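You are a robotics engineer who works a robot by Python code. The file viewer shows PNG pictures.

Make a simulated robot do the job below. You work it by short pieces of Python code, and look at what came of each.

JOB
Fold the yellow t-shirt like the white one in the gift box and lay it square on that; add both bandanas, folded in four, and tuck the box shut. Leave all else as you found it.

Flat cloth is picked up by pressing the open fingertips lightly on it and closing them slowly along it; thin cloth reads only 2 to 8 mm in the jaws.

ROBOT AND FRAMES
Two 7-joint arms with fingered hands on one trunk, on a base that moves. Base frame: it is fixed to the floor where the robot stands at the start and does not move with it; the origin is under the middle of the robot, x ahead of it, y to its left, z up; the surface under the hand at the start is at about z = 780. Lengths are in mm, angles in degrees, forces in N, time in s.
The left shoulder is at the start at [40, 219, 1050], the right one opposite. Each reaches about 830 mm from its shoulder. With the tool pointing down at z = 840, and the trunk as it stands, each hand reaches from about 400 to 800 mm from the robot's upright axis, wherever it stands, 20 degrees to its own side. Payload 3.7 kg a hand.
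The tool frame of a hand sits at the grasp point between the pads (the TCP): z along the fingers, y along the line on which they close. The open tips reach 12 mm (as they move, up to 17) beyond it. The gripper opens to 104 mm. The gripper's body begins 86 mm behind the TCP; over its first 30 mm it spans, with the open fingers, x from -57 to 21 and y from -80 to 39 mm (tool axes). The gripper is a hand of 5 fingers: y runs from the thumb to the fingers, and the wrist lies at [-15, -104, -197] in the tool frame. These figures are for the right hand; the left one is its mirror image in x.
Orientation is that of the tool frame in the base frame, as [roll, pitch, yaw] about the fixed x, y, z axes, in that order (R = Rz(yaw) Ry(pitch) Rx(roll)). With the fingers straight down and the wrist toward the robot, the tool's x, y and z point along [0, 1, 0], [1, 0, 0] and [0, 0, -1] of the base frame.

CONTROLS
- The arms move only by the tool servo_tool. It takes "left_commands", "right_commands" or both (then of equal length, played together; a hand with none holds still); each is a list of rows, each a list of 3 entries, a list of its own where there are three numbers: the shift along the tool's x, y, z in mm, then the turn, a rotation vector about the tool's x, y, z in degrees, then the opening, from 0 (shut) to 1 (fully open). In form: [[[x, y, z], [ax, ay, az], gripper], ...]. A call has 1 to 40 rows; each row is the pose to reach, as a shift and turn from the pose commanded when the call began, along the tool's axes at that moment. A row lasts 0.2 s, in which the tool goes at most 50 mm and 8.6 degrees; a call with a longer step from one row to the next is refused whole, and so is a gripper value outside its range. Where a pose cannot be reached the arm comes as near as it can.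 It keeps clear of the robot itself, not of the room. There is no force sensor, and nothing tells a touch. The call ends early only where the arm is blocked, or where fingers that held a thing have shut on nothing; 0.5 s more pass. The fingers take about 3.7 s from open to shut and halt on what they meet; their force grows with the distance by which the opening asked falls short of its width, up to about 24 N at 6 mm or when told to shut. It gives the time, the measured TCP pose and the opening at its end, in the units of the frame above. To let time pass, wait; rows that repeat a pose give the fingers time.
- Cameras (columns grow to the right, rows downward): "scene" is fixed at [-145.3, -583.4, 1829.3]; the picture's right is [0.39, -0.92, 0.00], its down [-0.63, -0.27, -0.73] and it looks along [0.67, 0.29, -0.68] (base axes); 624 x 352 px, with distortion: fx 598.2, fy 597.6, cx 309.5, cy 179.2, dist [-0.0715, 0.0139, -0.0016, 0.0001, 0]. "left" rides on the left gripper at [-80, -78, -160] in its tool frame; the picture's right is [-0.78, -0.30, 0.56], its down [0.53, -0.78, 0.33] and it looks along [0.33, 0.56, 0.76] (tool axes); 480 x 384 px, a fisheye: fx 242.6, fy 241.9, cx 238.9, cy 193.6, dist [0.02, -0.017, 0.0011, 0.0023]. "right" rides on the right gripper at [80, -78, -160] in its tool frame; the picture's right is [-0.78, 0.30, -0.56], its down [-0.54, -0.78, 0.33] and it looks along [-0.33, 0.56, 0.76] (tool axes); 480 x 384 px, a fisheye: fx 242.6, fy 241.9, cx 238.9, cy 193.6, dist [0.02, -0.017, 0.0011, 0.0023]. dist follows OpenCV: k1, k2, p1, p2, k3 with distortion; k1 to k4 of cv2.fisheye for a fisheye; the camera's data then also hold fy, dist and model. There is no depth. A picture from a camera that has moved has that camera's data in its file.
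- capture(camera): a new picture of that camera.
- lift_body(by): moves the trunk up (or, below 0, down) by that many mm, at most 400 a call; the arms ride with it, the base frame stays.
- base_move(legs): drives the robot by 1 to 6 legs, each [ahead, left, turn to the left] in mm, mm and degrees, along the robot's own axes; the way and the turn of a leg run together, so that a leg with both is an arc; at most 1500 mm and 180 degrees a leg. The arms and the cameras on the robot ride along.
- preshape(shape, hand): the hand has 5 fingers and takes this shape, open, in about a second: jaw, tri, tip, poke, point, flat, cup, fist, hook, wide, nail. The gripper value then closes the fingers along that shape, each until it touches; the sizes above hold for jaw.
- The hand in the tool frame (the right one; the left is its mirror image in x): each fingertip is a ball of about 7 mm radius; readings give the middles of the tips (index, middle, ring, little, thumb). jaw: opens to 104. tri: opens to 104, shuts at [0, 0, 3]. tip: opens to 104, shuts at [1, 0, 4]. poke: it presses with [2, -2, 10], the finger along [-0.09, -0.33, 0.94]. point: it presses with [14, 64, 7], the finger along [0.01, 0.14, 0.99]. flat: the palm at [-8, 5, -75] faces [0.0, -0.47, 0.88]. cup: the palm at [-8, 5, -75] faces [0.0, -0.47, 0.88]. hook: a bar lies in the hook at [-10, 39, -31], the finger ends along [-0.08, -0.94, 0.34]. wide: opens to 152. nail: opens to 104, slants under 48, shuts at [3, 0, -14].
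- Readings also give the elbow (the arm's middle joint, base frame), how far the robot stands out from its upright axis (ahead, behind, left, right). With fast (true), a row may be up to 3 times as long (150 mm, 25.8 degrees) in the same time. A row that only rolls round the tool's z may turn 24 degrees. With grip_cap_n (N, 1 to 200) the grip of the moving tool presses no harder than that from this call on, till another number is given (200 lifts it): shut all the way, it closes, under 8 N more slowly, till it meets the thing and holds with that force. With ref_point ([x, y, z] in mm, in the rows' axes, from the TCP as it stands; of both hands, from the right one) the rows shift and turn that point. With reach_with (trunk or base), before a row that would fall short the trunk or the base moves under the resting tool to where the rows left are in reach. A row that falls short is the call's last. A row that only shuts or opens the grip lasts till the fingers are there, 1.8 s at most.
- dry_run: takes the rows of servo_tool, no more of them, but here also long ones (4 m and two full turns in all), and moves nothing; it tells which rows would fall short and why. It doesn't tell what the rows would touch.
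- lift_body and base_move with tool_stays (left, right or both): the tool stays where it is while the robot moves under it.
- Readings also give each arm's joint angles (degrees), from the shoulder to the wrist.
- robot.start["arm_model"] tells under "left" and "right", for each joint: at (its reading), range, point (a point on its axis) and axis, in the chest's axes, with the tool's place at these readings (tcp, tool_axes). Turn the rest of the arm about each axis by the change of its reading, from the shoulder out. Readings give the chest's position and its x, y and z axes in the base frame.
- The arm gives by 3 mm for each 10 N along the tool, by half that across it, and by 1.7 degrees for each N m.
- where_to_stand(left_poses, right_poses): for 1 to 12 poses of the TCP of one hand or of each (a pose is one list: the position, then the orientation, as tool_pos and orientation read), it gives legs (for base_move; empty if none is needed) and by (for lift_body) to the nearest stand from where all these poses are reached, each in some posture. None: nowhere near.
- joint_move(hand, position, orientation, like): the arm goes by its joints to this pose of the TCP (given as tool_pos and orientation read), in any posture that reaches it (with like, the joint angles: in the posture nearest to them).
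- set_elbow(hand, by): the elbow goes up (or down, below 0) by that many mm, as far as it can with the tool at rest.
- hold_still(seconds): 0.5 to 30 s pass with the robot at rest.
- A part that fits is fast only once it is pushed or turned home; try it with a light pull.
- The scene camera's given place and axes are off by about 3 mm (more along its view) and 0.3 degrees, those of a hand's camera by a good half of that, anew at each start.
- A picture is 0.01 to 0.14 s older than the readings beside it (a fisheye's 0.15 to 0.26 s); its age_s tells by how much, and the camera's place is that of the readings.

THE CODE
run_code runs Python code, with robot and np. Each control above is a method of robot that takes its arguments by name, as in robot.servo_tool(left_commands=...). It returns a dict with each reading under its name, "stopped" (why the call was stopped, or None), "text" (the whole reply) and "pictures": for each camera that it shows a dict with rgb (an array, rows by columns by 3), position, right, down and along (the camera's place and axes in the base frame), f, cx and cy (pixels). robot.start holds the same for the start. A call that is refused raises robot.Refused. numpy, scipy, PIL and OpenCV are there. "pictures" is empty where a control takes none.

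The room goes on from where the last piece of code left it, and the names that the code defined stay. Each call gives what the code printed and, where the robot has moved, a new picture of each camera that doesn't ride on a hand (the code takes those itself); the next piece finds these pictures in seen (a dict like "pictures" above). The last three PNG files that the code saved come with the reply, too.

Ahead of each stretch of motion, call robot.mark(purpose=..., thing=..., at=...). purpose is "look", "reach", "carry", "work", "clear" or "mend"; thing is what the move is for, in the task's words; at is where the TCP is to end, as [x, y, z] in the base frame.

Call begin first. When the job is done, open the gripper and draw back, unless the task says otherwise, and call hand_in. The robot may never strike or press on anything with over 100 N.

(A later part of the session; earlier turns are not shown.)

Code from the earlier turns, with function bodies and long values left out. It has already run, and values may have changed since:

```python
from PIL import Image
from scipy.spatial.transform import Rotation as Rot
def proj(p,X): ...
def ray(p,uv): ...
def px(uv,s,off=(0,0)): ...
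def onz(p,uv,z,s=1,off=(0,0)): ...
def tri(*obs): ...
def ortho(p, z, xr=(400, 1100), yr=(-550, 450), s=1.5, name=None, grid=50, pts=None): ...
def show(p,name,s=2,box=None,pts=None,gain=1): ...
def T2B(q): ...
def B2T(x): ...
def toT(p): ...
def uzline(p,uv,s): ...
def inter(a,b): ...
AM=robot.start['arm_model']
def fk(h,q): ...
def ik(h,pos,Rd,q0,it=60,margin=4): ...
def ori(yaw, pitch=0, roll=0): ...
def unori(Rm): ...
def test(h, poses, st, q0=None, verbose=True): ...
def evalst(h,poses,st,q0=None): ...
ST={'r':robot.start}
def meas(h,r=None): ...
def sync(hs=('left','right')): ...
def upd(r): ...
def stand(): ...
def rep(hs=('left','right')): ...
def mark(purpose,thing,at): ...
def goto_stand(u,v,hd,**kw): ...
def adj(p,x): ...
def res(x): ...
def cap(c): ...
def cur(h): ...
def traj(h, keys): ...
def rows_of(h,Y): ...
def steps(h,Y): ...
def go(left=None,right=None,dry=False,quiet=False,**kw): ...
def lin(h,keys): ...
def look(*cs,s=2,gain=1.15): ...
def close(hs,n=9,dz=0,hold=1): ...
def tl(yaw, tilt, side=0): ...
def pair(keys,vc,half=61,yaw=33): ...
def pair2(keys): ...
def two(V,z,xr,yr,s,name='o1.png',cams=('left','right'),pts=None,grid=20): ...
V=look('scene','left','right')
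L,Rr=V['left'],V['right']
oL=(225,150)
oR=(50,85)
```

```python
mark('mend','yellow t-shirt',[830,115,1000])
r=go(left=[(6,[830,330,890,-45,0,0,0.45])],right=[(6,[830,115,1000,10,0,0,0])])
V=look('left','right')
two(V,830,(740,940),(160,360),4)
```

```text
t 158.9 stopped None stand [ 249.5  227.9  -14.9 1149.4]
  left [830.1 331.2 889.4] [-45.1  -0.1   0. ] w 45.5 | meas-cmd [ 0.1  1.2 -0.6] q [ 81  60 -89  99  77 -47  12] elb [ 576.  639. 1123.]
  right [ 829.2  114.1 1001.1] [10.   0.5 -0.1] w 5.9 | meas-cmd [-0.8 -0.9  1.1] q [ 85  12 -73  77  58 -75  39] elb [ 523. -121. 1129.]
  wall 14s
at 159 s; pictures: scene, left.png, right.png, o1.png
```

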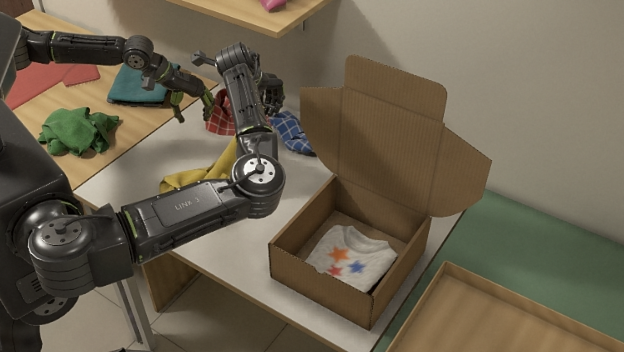

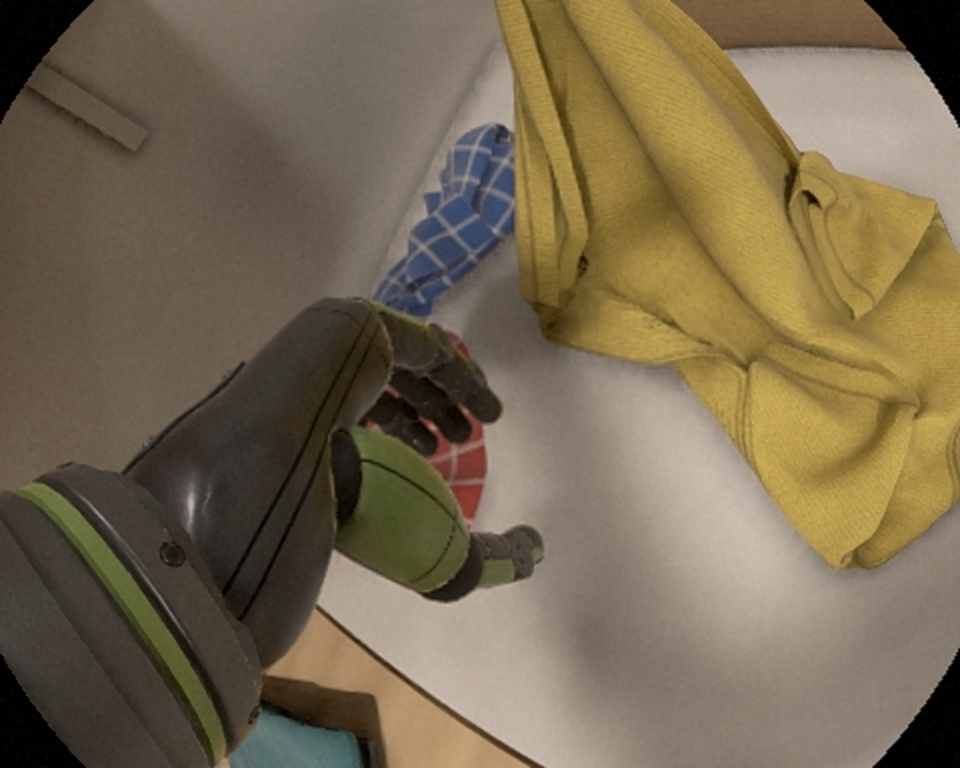

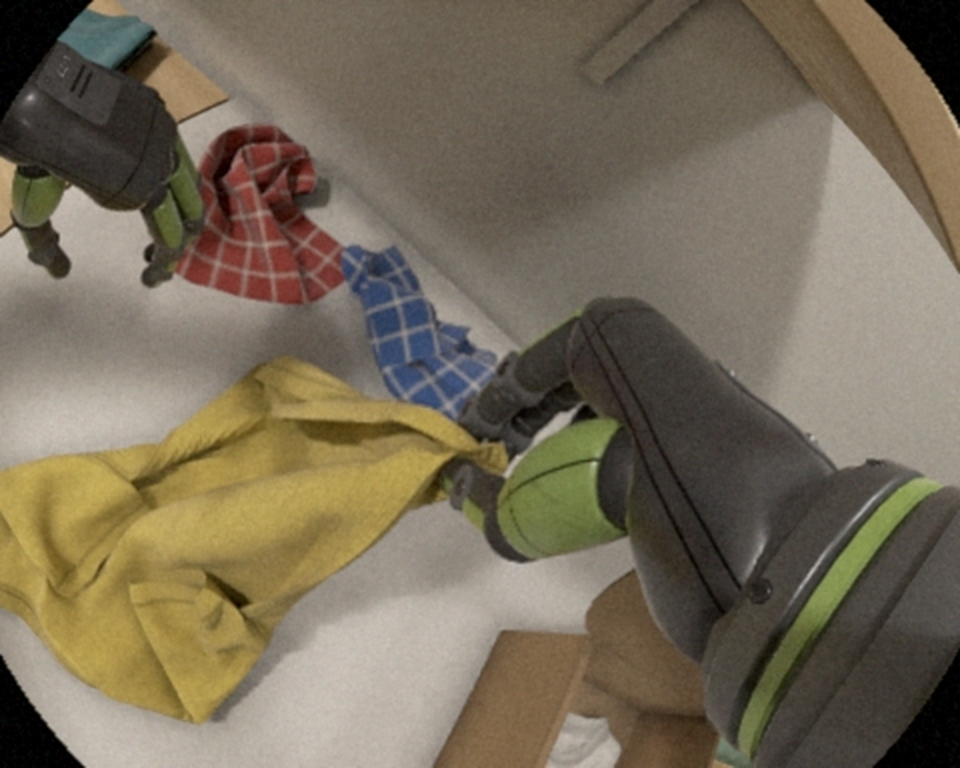

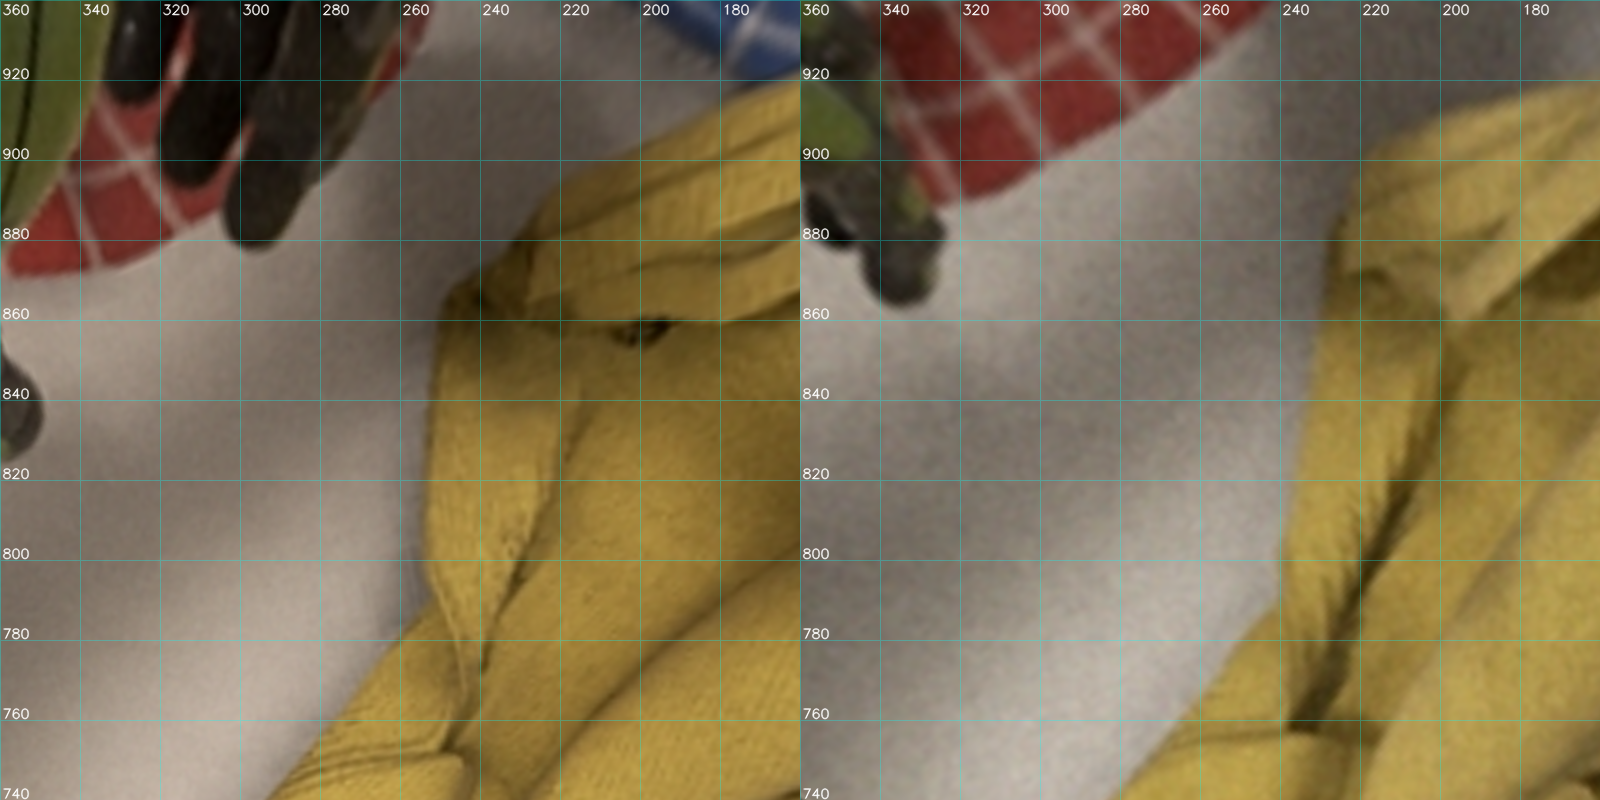

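```python
print(AM['right']['range']); print(AM['left']['range'])
st=stand()
qR=np.array(ST['r']['right_joint angles']);qL=np.array(ST['r']['left_joint angles'])
test('right',[[810,130,1050]+tl(10,12),[790,150,1110]+tl(10,25),[770,170,1160]+tl(10,35),[760,100,1160]+tl(10,35)],st,qR)
test('left',[[800,320,900]+tl(-35,0,-20),[780,290,900]+tl(-20,10,-40),[775,215,880]+tl(-15,10,-50),[770,330,1000]+tl(-15,25,-25),[760,380,1160]+tl(-10,35,0)],st,qL)
```

```text
[[-66.0, 170.0], [-23.0, 147.0], [-147.0, 147.0], [2.0, 144.0], [-164.0, 164.0], [-115.0, 115.0], [-172.0, 172.0]]
[[-66.0, 170.0], [-23.0, 147.0], [-147.0, 147.0], [2.0, 144.0], [-164.0, 164.0], [-115.0, 115.0], [-172.0, 172.0]]
right [810, 130, 1050, np.float64(10.2187481957537), np.float64(11.815042927048312), np.float64(-2.11383105661883)] err 0.0 [ 87.  16. -73.  92.  50. -75.  49.] elbow [ 514. -137. 1142.] wrist [ 671.   97. 1222.]
right [790, 150, 1110, np.float64(11.00966072122018), np.float64(24.59476659272294), np.float64(-4.629338270886691)] err 0.0 [ 91.  17. -73. 103.  40. -77.  58.] elbow [ 511. -143. 1161.] wrist [ 616.  117. 1246.]
right [770, 170, 1160, np.float64(12.147871569853855), np.float64(34.392745099977795), np.float64(-6.9325501366697315)] err 0.0 [ 94.  16. -73. 110.  33. -81.  64.] elbow [ 512. -137. 1180.] wrist [ 575.  137. 1264.]
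right [760, 100, 1160, np.float64(12.147871569853855), np.float64(34.392745099977795), np.float64(-6.9325501366697315)] err 0.0 [ 93.  29. -70. 116.  36. -76.  60.] elbow [ 474. -196. 1171.] wrist [ 565.   67. 1264.]
left [800, 320, 900, np.float64(-33.34411098256687), np.float64(11.313354172283384), np.float64(-16.601789774067203)] err 0.0 [ 73.  69. -86. 108.  74. -30.  30.] elbow [ 540.  679. 1112.] wrist [ 723.  455. 1061.]
left [780, 290, 900, np.float64(-9.63567046624724), np.float64(20.17241426707826), np.float64(-36.51447708143309)] err 0.0 [ 45.  70. -68. 119.  10. -25. 101.] elbow [ 510.  690. 1067.] wrist [ 654.  443. 1004.]
left [775, 215, 880, np.float64(-2.2801479229783594), np.float64(17.82329954186174), np.float64(-48.322598536414084)] err 0.0 [ 35.  55. -61. 116.  -3. -31. 114.] elbow [525. 643. 995.] wrist [645. 378. 962.]
left [770, 330, 1000, np.float64(-4.054290723657), np.float64(28.643135068167318), np.float64(-20.620949682614476)] err 0.0 [ 55.  76. -62. 138.  17. -57.  92.] elbow [ 503.  703. 1101.] wrist [ 599.  426. 1107.]
left [760, 380, 1160, np.float64(-12.147871569853855), np.float64(34.392745099977795), np.float64(6.9325501366697315)] err 0.0 [ 85.  70. -54. 140.  44. -90.  61.] elbow [ 540.  682. 1150.] wrist [ 565.  413. 1264.]
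at 159 s; pictures: none, as the robot has not moved
```

```python
mark('mend','yellow t-shirt',[780,140,1140])
r=go(left=[(6,[800,320,885]+tl(-25,0,-28)+[0.6])],right=[(6,[780,140,1140]+tl(10,28)+[0])])
V=look('scene','left','right')
```

```text
t 161.0 stopped None stand [ 249.5  227.9  -14.9 1150.6]
  left [800.6 320.6 885.4] [-22.7  11.7 -25.7] w 61.7 | meas-cmd [0.6 0.6 0.4] q [ 69  71 -87 109  64 -22  47] elb [ 527.  681. 1108.]
  right [ 778.5  139.4 1141.2] [11.1 27.6 -5.1] w 5.3 | meas-cmd [-1.5 -0.6  1.2] q [ 92  18 -70 107  39 -80  58] elb [ 506. -156. 1170.]
  wall 15s
at 162 s; pictures: scene, scene_z.png, left.png, right.png
```

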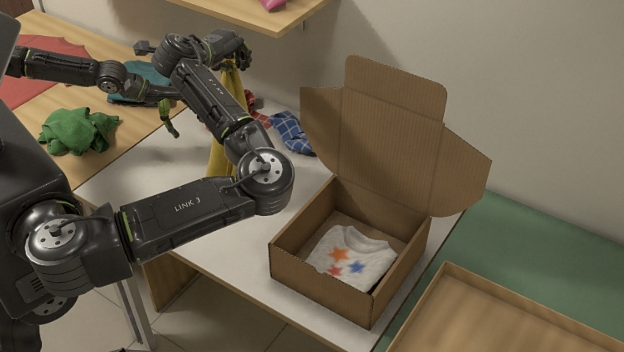

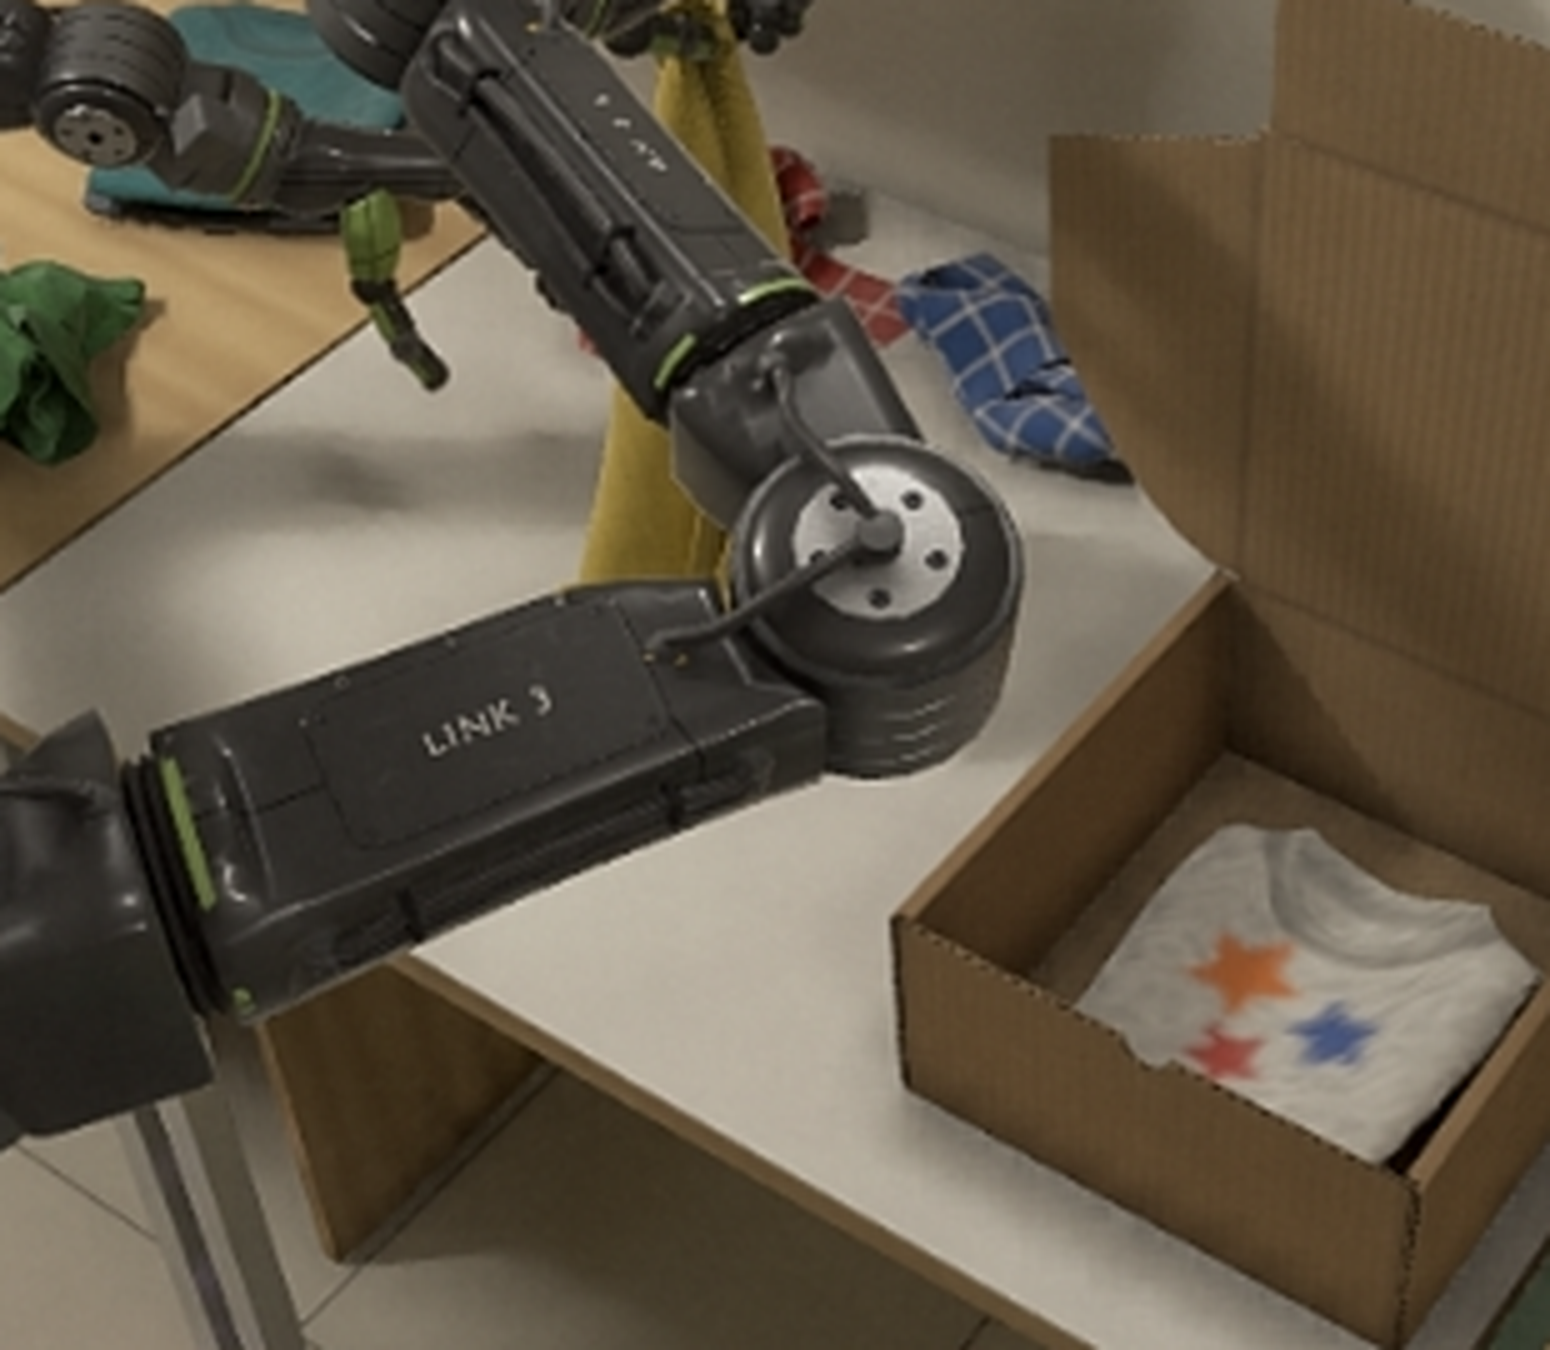

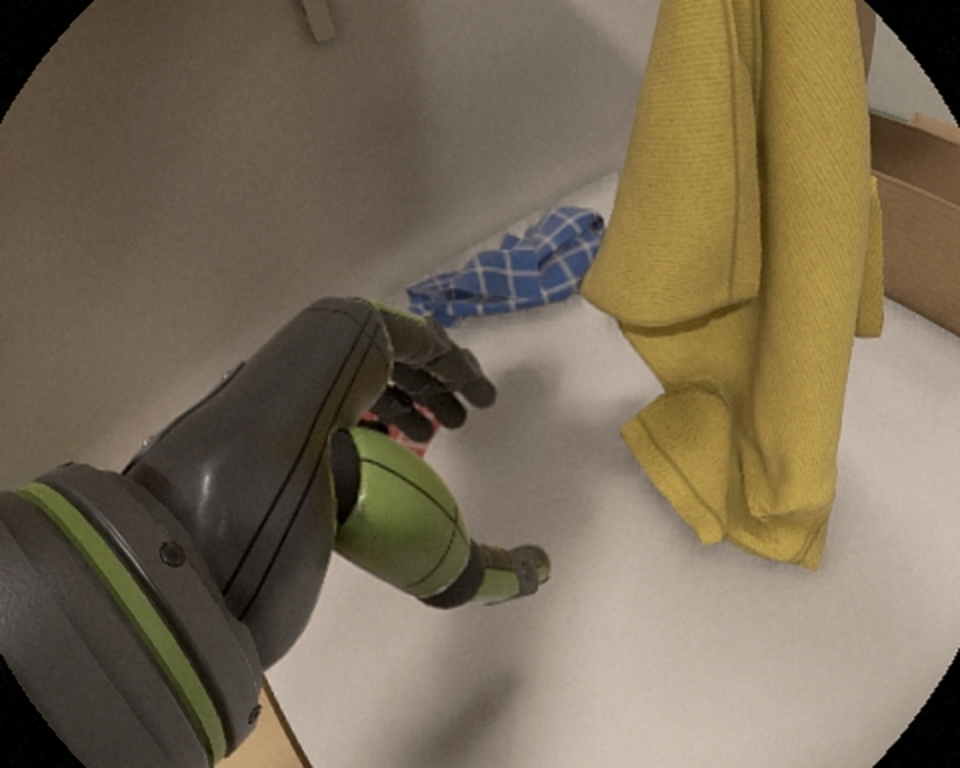

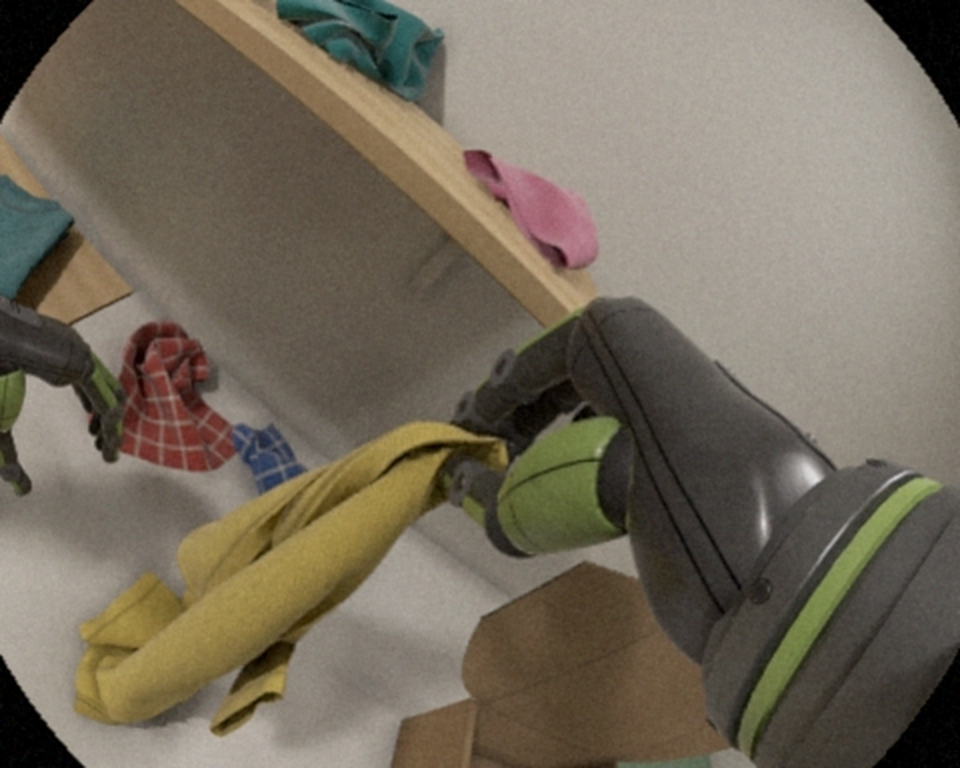

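```python
L,Rr=V['left'],V['right']
oL=(270,60);oR=(30,200)
show(L,'b.png',6,(270,60,460,300),gain=1.3)
show(Rr,'a.png',6,(30,200,240,380),gain=1.3)
print(L['position'],Rr['position'])
# epipolar line of the corner
c=px((757,297),2); d=ray(L,c)
P=[L['position']+d*t for t in range(160,320,15)]
show(Rr,'a.png',6,(30,200,240,380),gain=1.3,pts=P)
for i,p in enumerate(P): print(i,p.round())
```

```text
[ 695.35959821  362.08232377 1044.1       ] [ 622.99165401  204.35312339 1240.4       ]
0 [742. 240. 951.]
1 [747. 229. 943.]
2 [751. 218. 934.]
3 [756. 206. 925.]
4 [760. 195. 917.]
5 [765. 183. 908.]
6 [769. 172. 899.]
7 [773. 161. 891.]
8 [778. 149. 882.]
9 [782. 138. 873.]
10 [787. 127. 864.]
at 162 s; pictures: b.png, a.png
```

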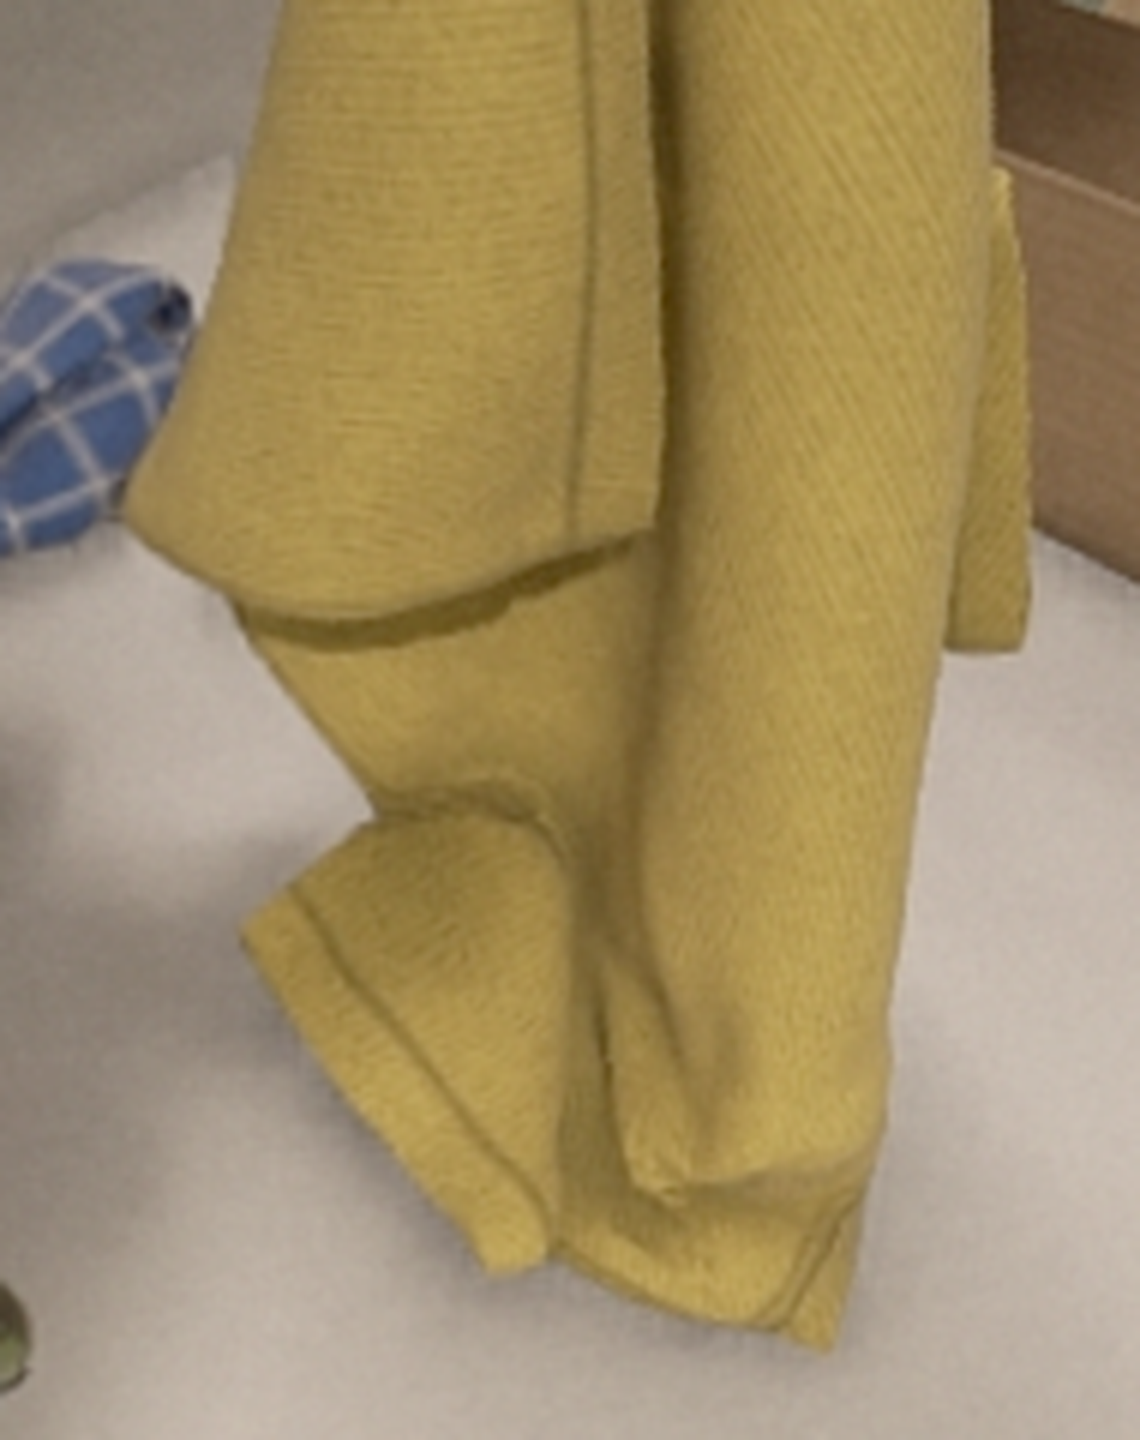

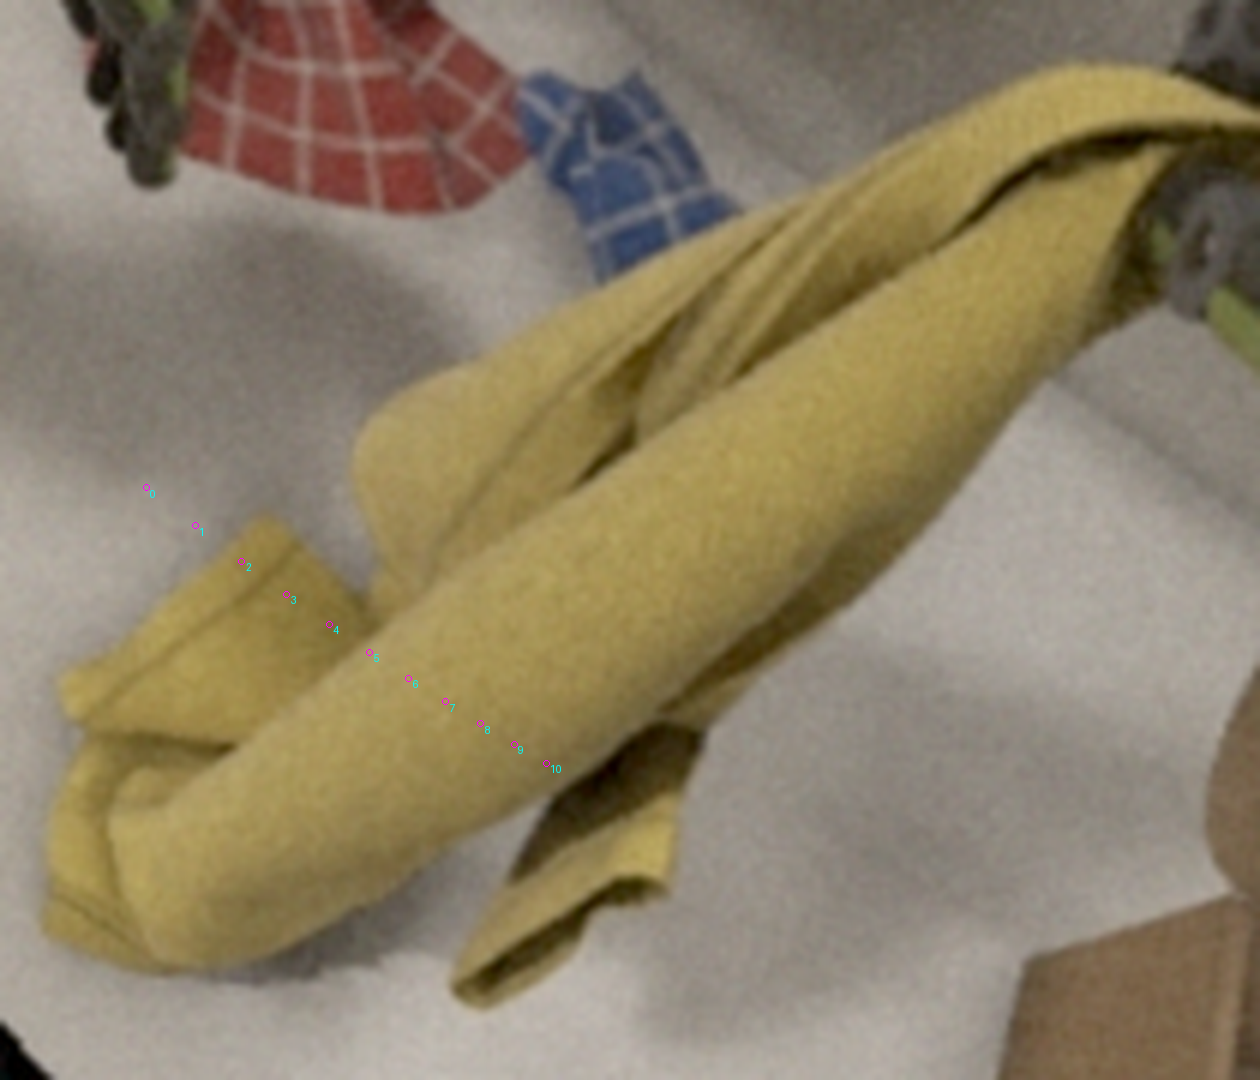

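```python
def match(pa,a,sa,oa,pb,curve,sb,ob):
    # point a in view pa, polyline in view pb -> best 3D point
    C=np.array(curve,float); T=np.linspace(0,len(C)-1,200); Ci=np.stack([np.interp(T,np.arange(len(C)),C[:,i]) for i in (0,1)],1)
    best=min(((tri((pa,a,sa,oa),(pb,c,sb,ob)),c) for c in Ci),key=lambda x:x[0][1][0])
    return best[0],best[1].round()
st_L=[(572,540),(582,400),(592,200),(583,0)]
for a in [(430,570),(470,500),(520,440),(600,365)]:
    print('stitch',match(Rr,a,6,oR,L,st_L,6,oL))
bot=[(125,515),(200,575),(280,612),(370,615),(470,585),(570,545),(650,525)]
for a in [(470,360),(400,395),(358,440),(355,490),(370,550),(385,590)]:
    print('seam',match(Rr,a,6,oR,L,bot,6,oL))
print('sleeve',tri((L,(243,935),6,oL),(Rr,(268,518),6,oR)),tri((L,(490,1270),6,oL),(Rr,(60,685),6,oR)))
# main roll
for a in [(400,620),(580,485),(750,365)]:
    print('roll',match(Rr,a,6,oR,L,[(760,1000),(800,500),(830,0)],6,oL))
```

```text
stitch ((array([779.4, 184. , 933.9]), [0.0, 0.0]), array([584., 353.]))
stitch ((array([779.3, 187.6, 971.1]), [0.0, 0.0]), array([589., 124.]))
stitch ((array([783.7, 186.7, 989.3]), [2.9, 2.9]), array([583.,   0.]))
stitch ((array([795.5, 180.9, 993. ]), [13.3, 13.3]), array([583.,   0.]))
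seam ((array([866. , 203.5, 878.6]), [3.6, 3.6]), array([125., 515.]))
seam ((array([841.2, 213.8, 885.2]), [0.0, 0.0]), array([168., 549.]))
seam ((array([821.6, 215.2, 885.1]), [0.0, 0.0]), array([248., 597.]))
seam ((array([810.4, 208.1, 882.7]), [0.1, 0.1]), array([325., 614.]))
seam ((array([797.9, 196.1, 885. ]), [0.0, 0.0]), array([426., 598.]))
seam ((array([789.2, 187.6, 889.6]), [0.0, 0.0]), array([498., 574.]))
sleeve (array([818.9, 224.6, 806.7]), [3.0, 3.0]) (array([736.7, 244.6, 794.4]), [1.9, 1.9])
roll ((array([746.9, 186.1, 972. ]), [0.0, 0.0]), array([819., 186.]))
roll ((array([763.8, 173.4, 999.7]), [14.1, 14.1]), array([830.,   0.]))
roll ((array([ 780.3,  161.5, 1010. ]), [32.6, 32.6]), array([830.,   0.]))
at 162 s; pictures: none, as the robot has not moved
```

```python
st=stand()
qR=np.array(ST['r']['right_joint angles']);qL=np.array(ST['r']['left_joint angles'])
def rz(o,a): return list(unori(Rot.from_euler('z',a,degrees=True).as_matrix()@ori(*o)))
for sd in (0,25):
    o=tl(10,28,sd)
    test('right',[[778,140,1140]+[round(float(x),1) for x in rz(o,a)] for a in (-20,-40,-60,-75)],st,qR)
```

```text
right [778, 140, 1140, -8.7, 27.5, -5.3] err 0.0 [ 96.   9. -74. 102.  33. -99.  73.] elbow [ 527. -103. 1190.] wrist [ 597.  171. 1267.]
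right [778, 140, 1140, -28.7, 27.5, -5.3] err 0.0 [ 121.   -2. -102.   90.   60.  -97.  100.] elbow [ 502.  -34. 1313.] wrist [ 618.  231. 1267.]
right [778, 140, 1140, -48.7, 27.5, -5.3] err 0.0 [ 120.  -13. -105.   71.   66. -109.  105.] elbow [ 511.   29. 1301.] wrist [ 659.  280. 1267.]
right [778, 140, 1140, -63.7, 27.5, -5.3] err 33.3 [ 123.  -13. -109.   69.   76. -109.  112.] elbow [ 504.   31. 1313.] wrist [ 672.  268. 1276.]
right [778, 140, 1140, -22.5, 29.5, 23.2] err 0.0 [ 85.  16. -67. 111.  25. -91.  89.] elbow [ 511. -141. 1133.] wrist [ 579.  123. 1241.]
right [778, 140, 1140, -42.5, 29.5, 23.2] err 0.0 [  92.    6.  -75.  104.   22. -110.  103.] elbow [ 534.  -87. 1166.] wrist [ 586.  192. 1241.]
right [778, 140, 1140, -62.5, 29.5, 23.2] err 0.0 [ 125.   -8. -110.   89.   65. -102.  137.] elbow [4.960e+02 1.000e+00 1.327e+03] wrist [ 615.  255. 1241.]
right [778, 140, 1140, -77.5, 29.5, 23.2] err 0.0 [ 126.  -18. -114.   73.   75. -108.  139.] elbow [ 498.   55. 1319.] wrist [ 650.  293. 1241.]
at 162 s; pictures: none, as the robot has not moved
```

```python
mark('mend','yellow t-shirt',[785,140,1135])
r=go(right=[(8,[785,140,1135,-42,20,25,0])])
V=look('left','right')
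show(V['right'],'a.png',6,(30,200,260,384),gain=1.3)
```

```text
t 163.9 stopped None stand [ 249.5  227.9  -14.9 1148.9]
  right [ 783.3  138.6 1136.3] [-42.3  20.3  25.4] w 4.3 | meas-cmd [-1.7 -1.4  1.3] q [  95    8  -74  101   34 -105  108] elb [ 529. -103. 1184.]
  wall 16s
at 164 s; pictures: scene, left.png, right.png, a.png
```

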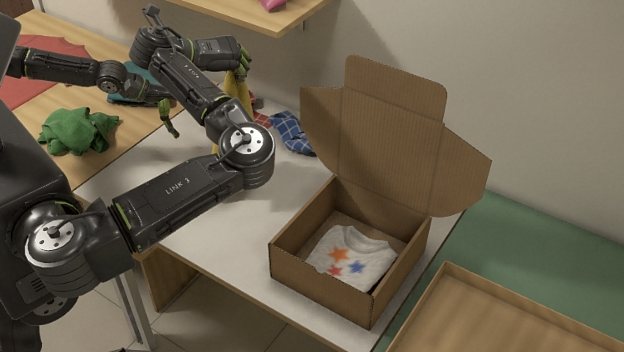

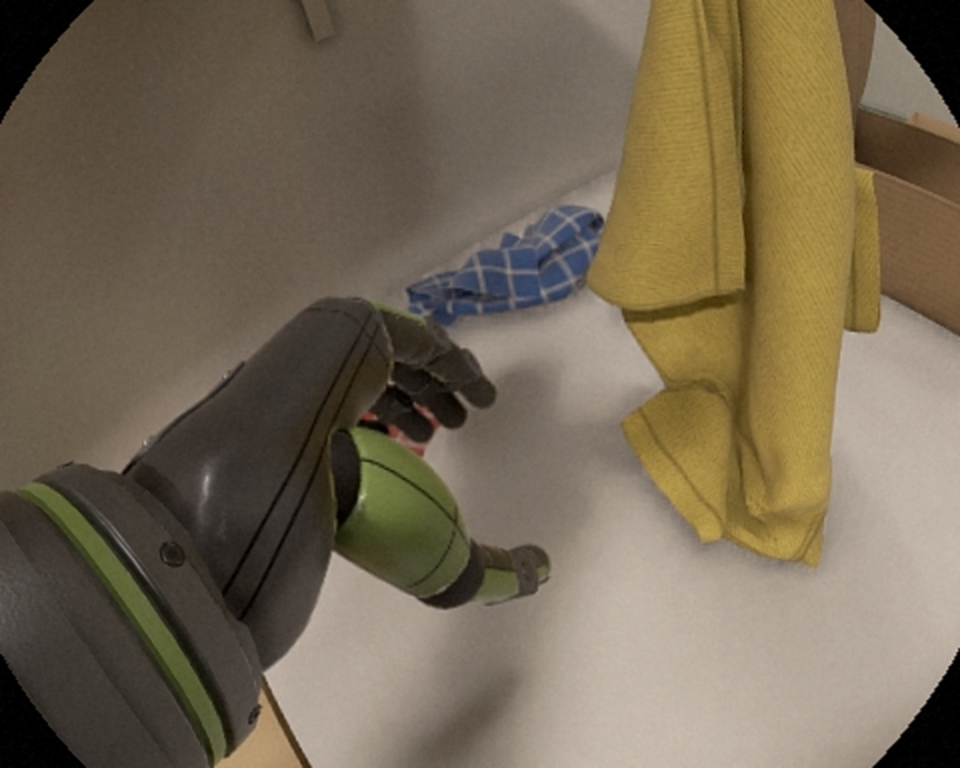

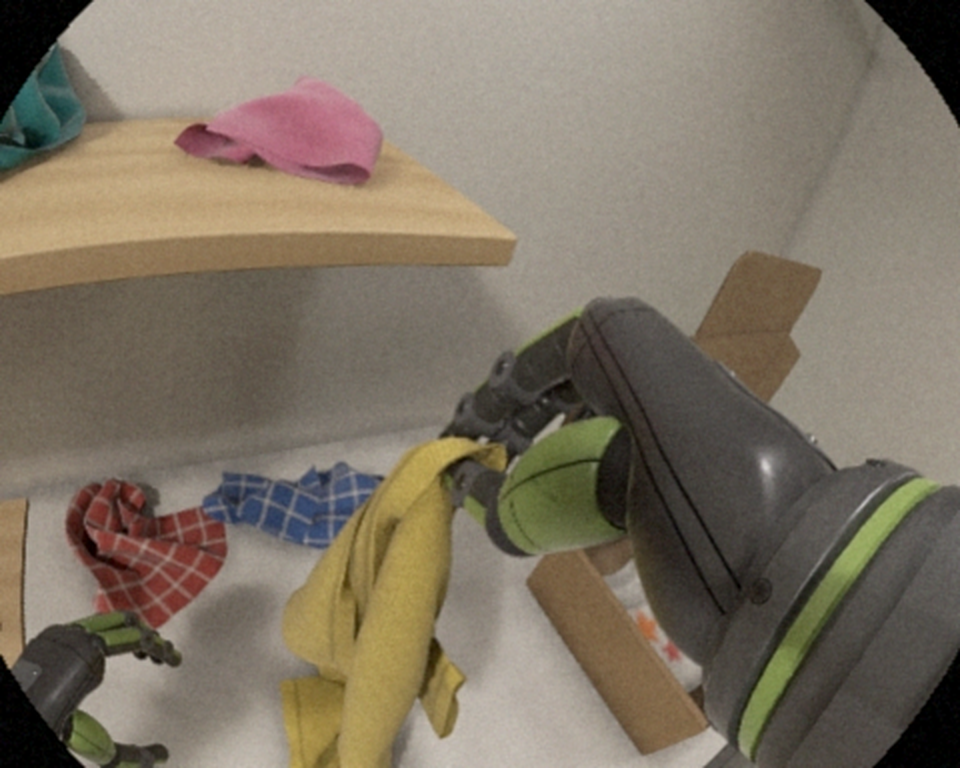

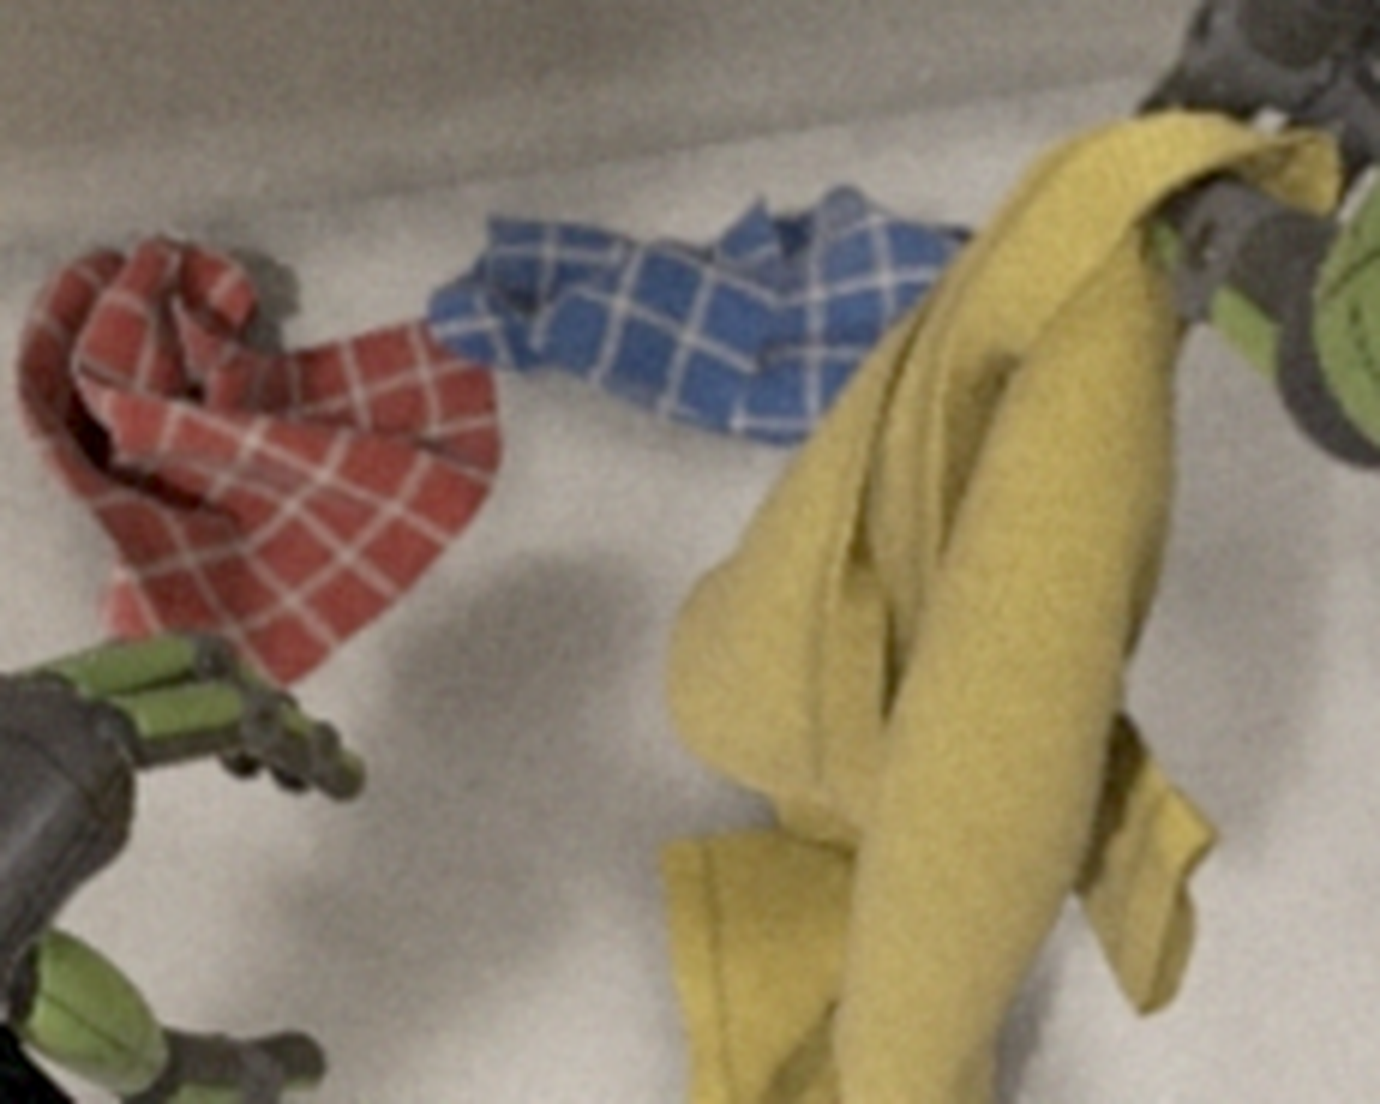

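```python
two(V,795,(660,880),(120,320),4)
L,Rr=V['left'],V['right']
print(tri((L,(623,424),2),(Rr,(281,682),2)))
```

```text
(array([820.2, 221.7, 808.5]), [2.9, 2.9])
at 164 s; pictures: o1.png
```

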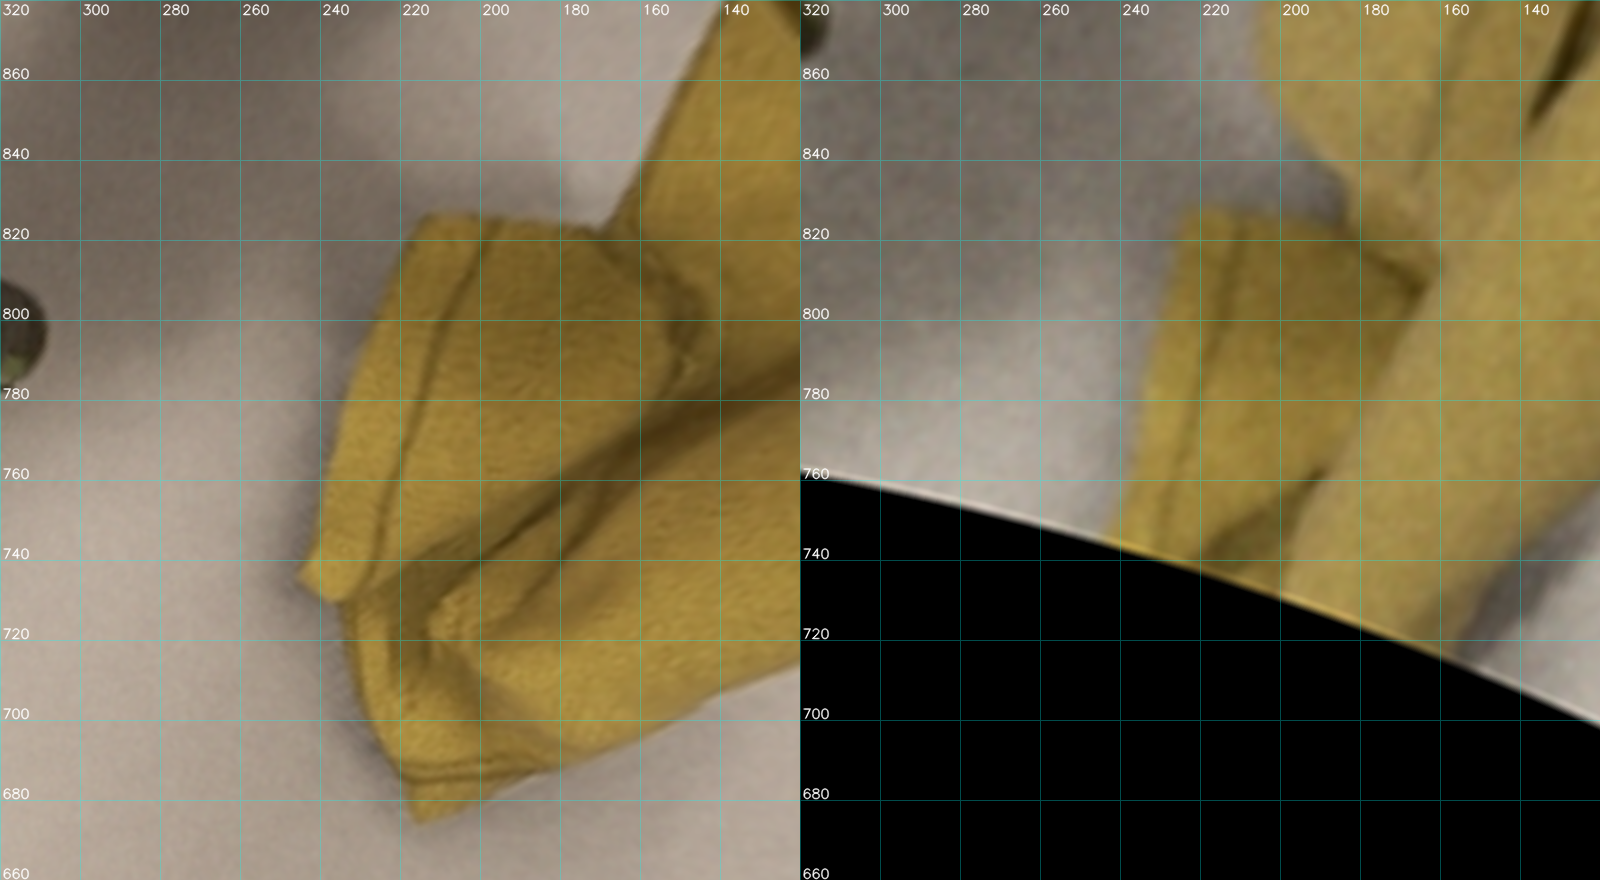

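```python
mark('reach','yellow t-shirt',[792,213,788])
o=tl(-26,0,-10)
r=go(left=[(4,[794,228,835]+tl(-26,0,-14)+[0.45]),(7,[792,213,792]+o+[0.45]),(8,[792,213,788]+o+[0.45])])
r=close(['left'],8)
V=look('left')
```

```text
t 166.5 stopped None stand [ 249.5  227.9  -14.9 1150.7]
  left [792.6 213.6 793.1] [-25.7   4.3  -9.2] w 47.2 | meas-cmd [0.6 0.6 5.1] q [ 64  45 -87 101  35 -47  66] elb [ 603.  573. 1045.]
  wall 16s
t 171.7 stopped None stand [ 249.5  227.9  -14.9 1150.5]
  left [792.7 213.8 788.9] [-25.8   4.4  -9. ] w 4.6 | meas-cmd [0.7 0.8 0.9] q [ 63  45 -87 101  34 -47  66] elb [ 601.  573. 1043.]
  wall 51s
left [[-8.2, 11.5, 4.3], [11.4, 4.3, 0.9], [26.8, 5.8, -0.2], [43.8, 6.7, -11.6], [0.6, 2.0, -1.9]]
at 172 s; pictures: scene, left.png
```

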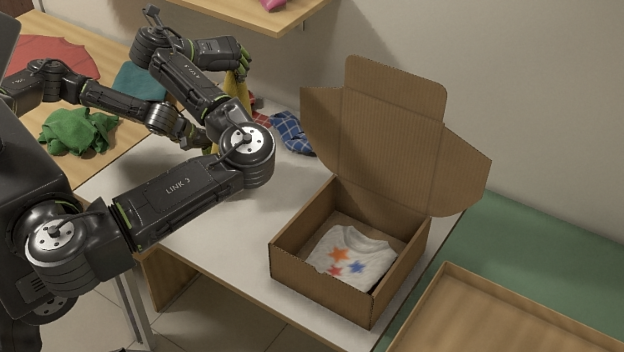

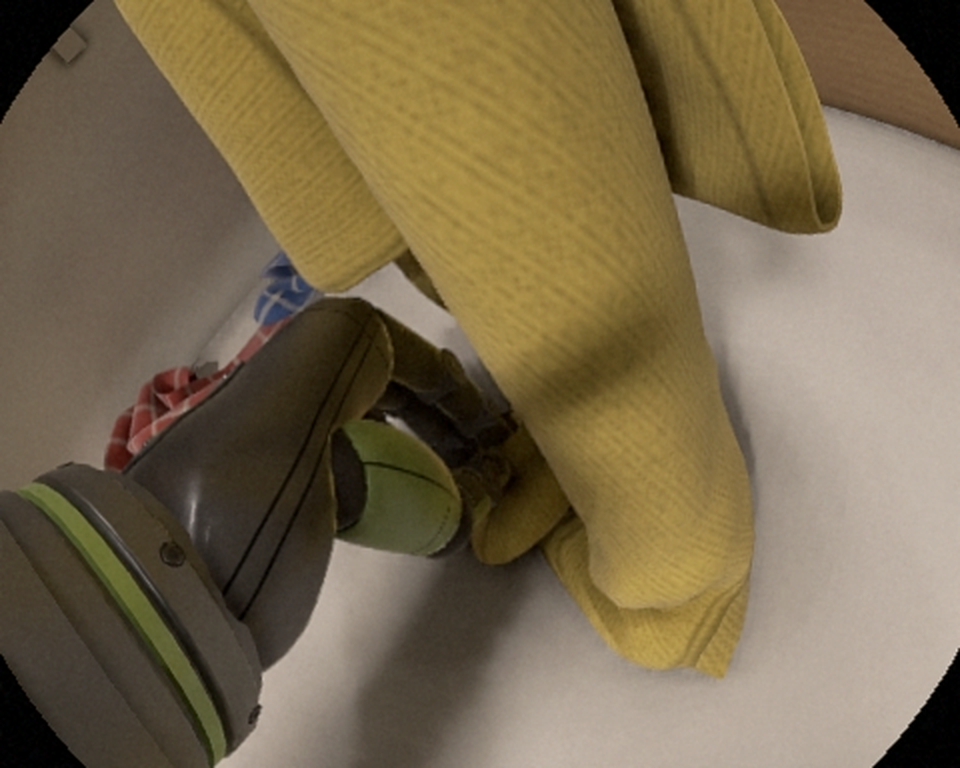

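```python
mark('mend','yellow t-shirt',[775,440,985])
r=go(left=[(3,[790,255,835]+tl(-24,3,-10)+[0]),(12,[775,438,985]+tl(-15,12,-10)+[0])],right=[(12,[775,85,1000,10,12,8,0])])
V=look('scene','left','right')
```

```text
t 174.7 stopped None stand [ 249.5  227.9  -14.9 1148.3]
  left [774.8 438.7 985.2] [-13.3  13.9  -7. ] w 2.0 | meas-cmd [-0.2  0.7  0.2] q [ 76  90 -75 127  57 -48  53] elb [ 442.  728. 1149.]
  right [ 774.    84.3 1001.1] [10.1 12.4  8. ] w 4.0 | meas-cmd [-1.  -0.7  1.1] q [ 84  32 -79 104  54 -60  55] elb [ 462. -214. 1126.]
  wall 26s
at 175 s; pictures: scene, scene_z.png, left.png, right.png
```

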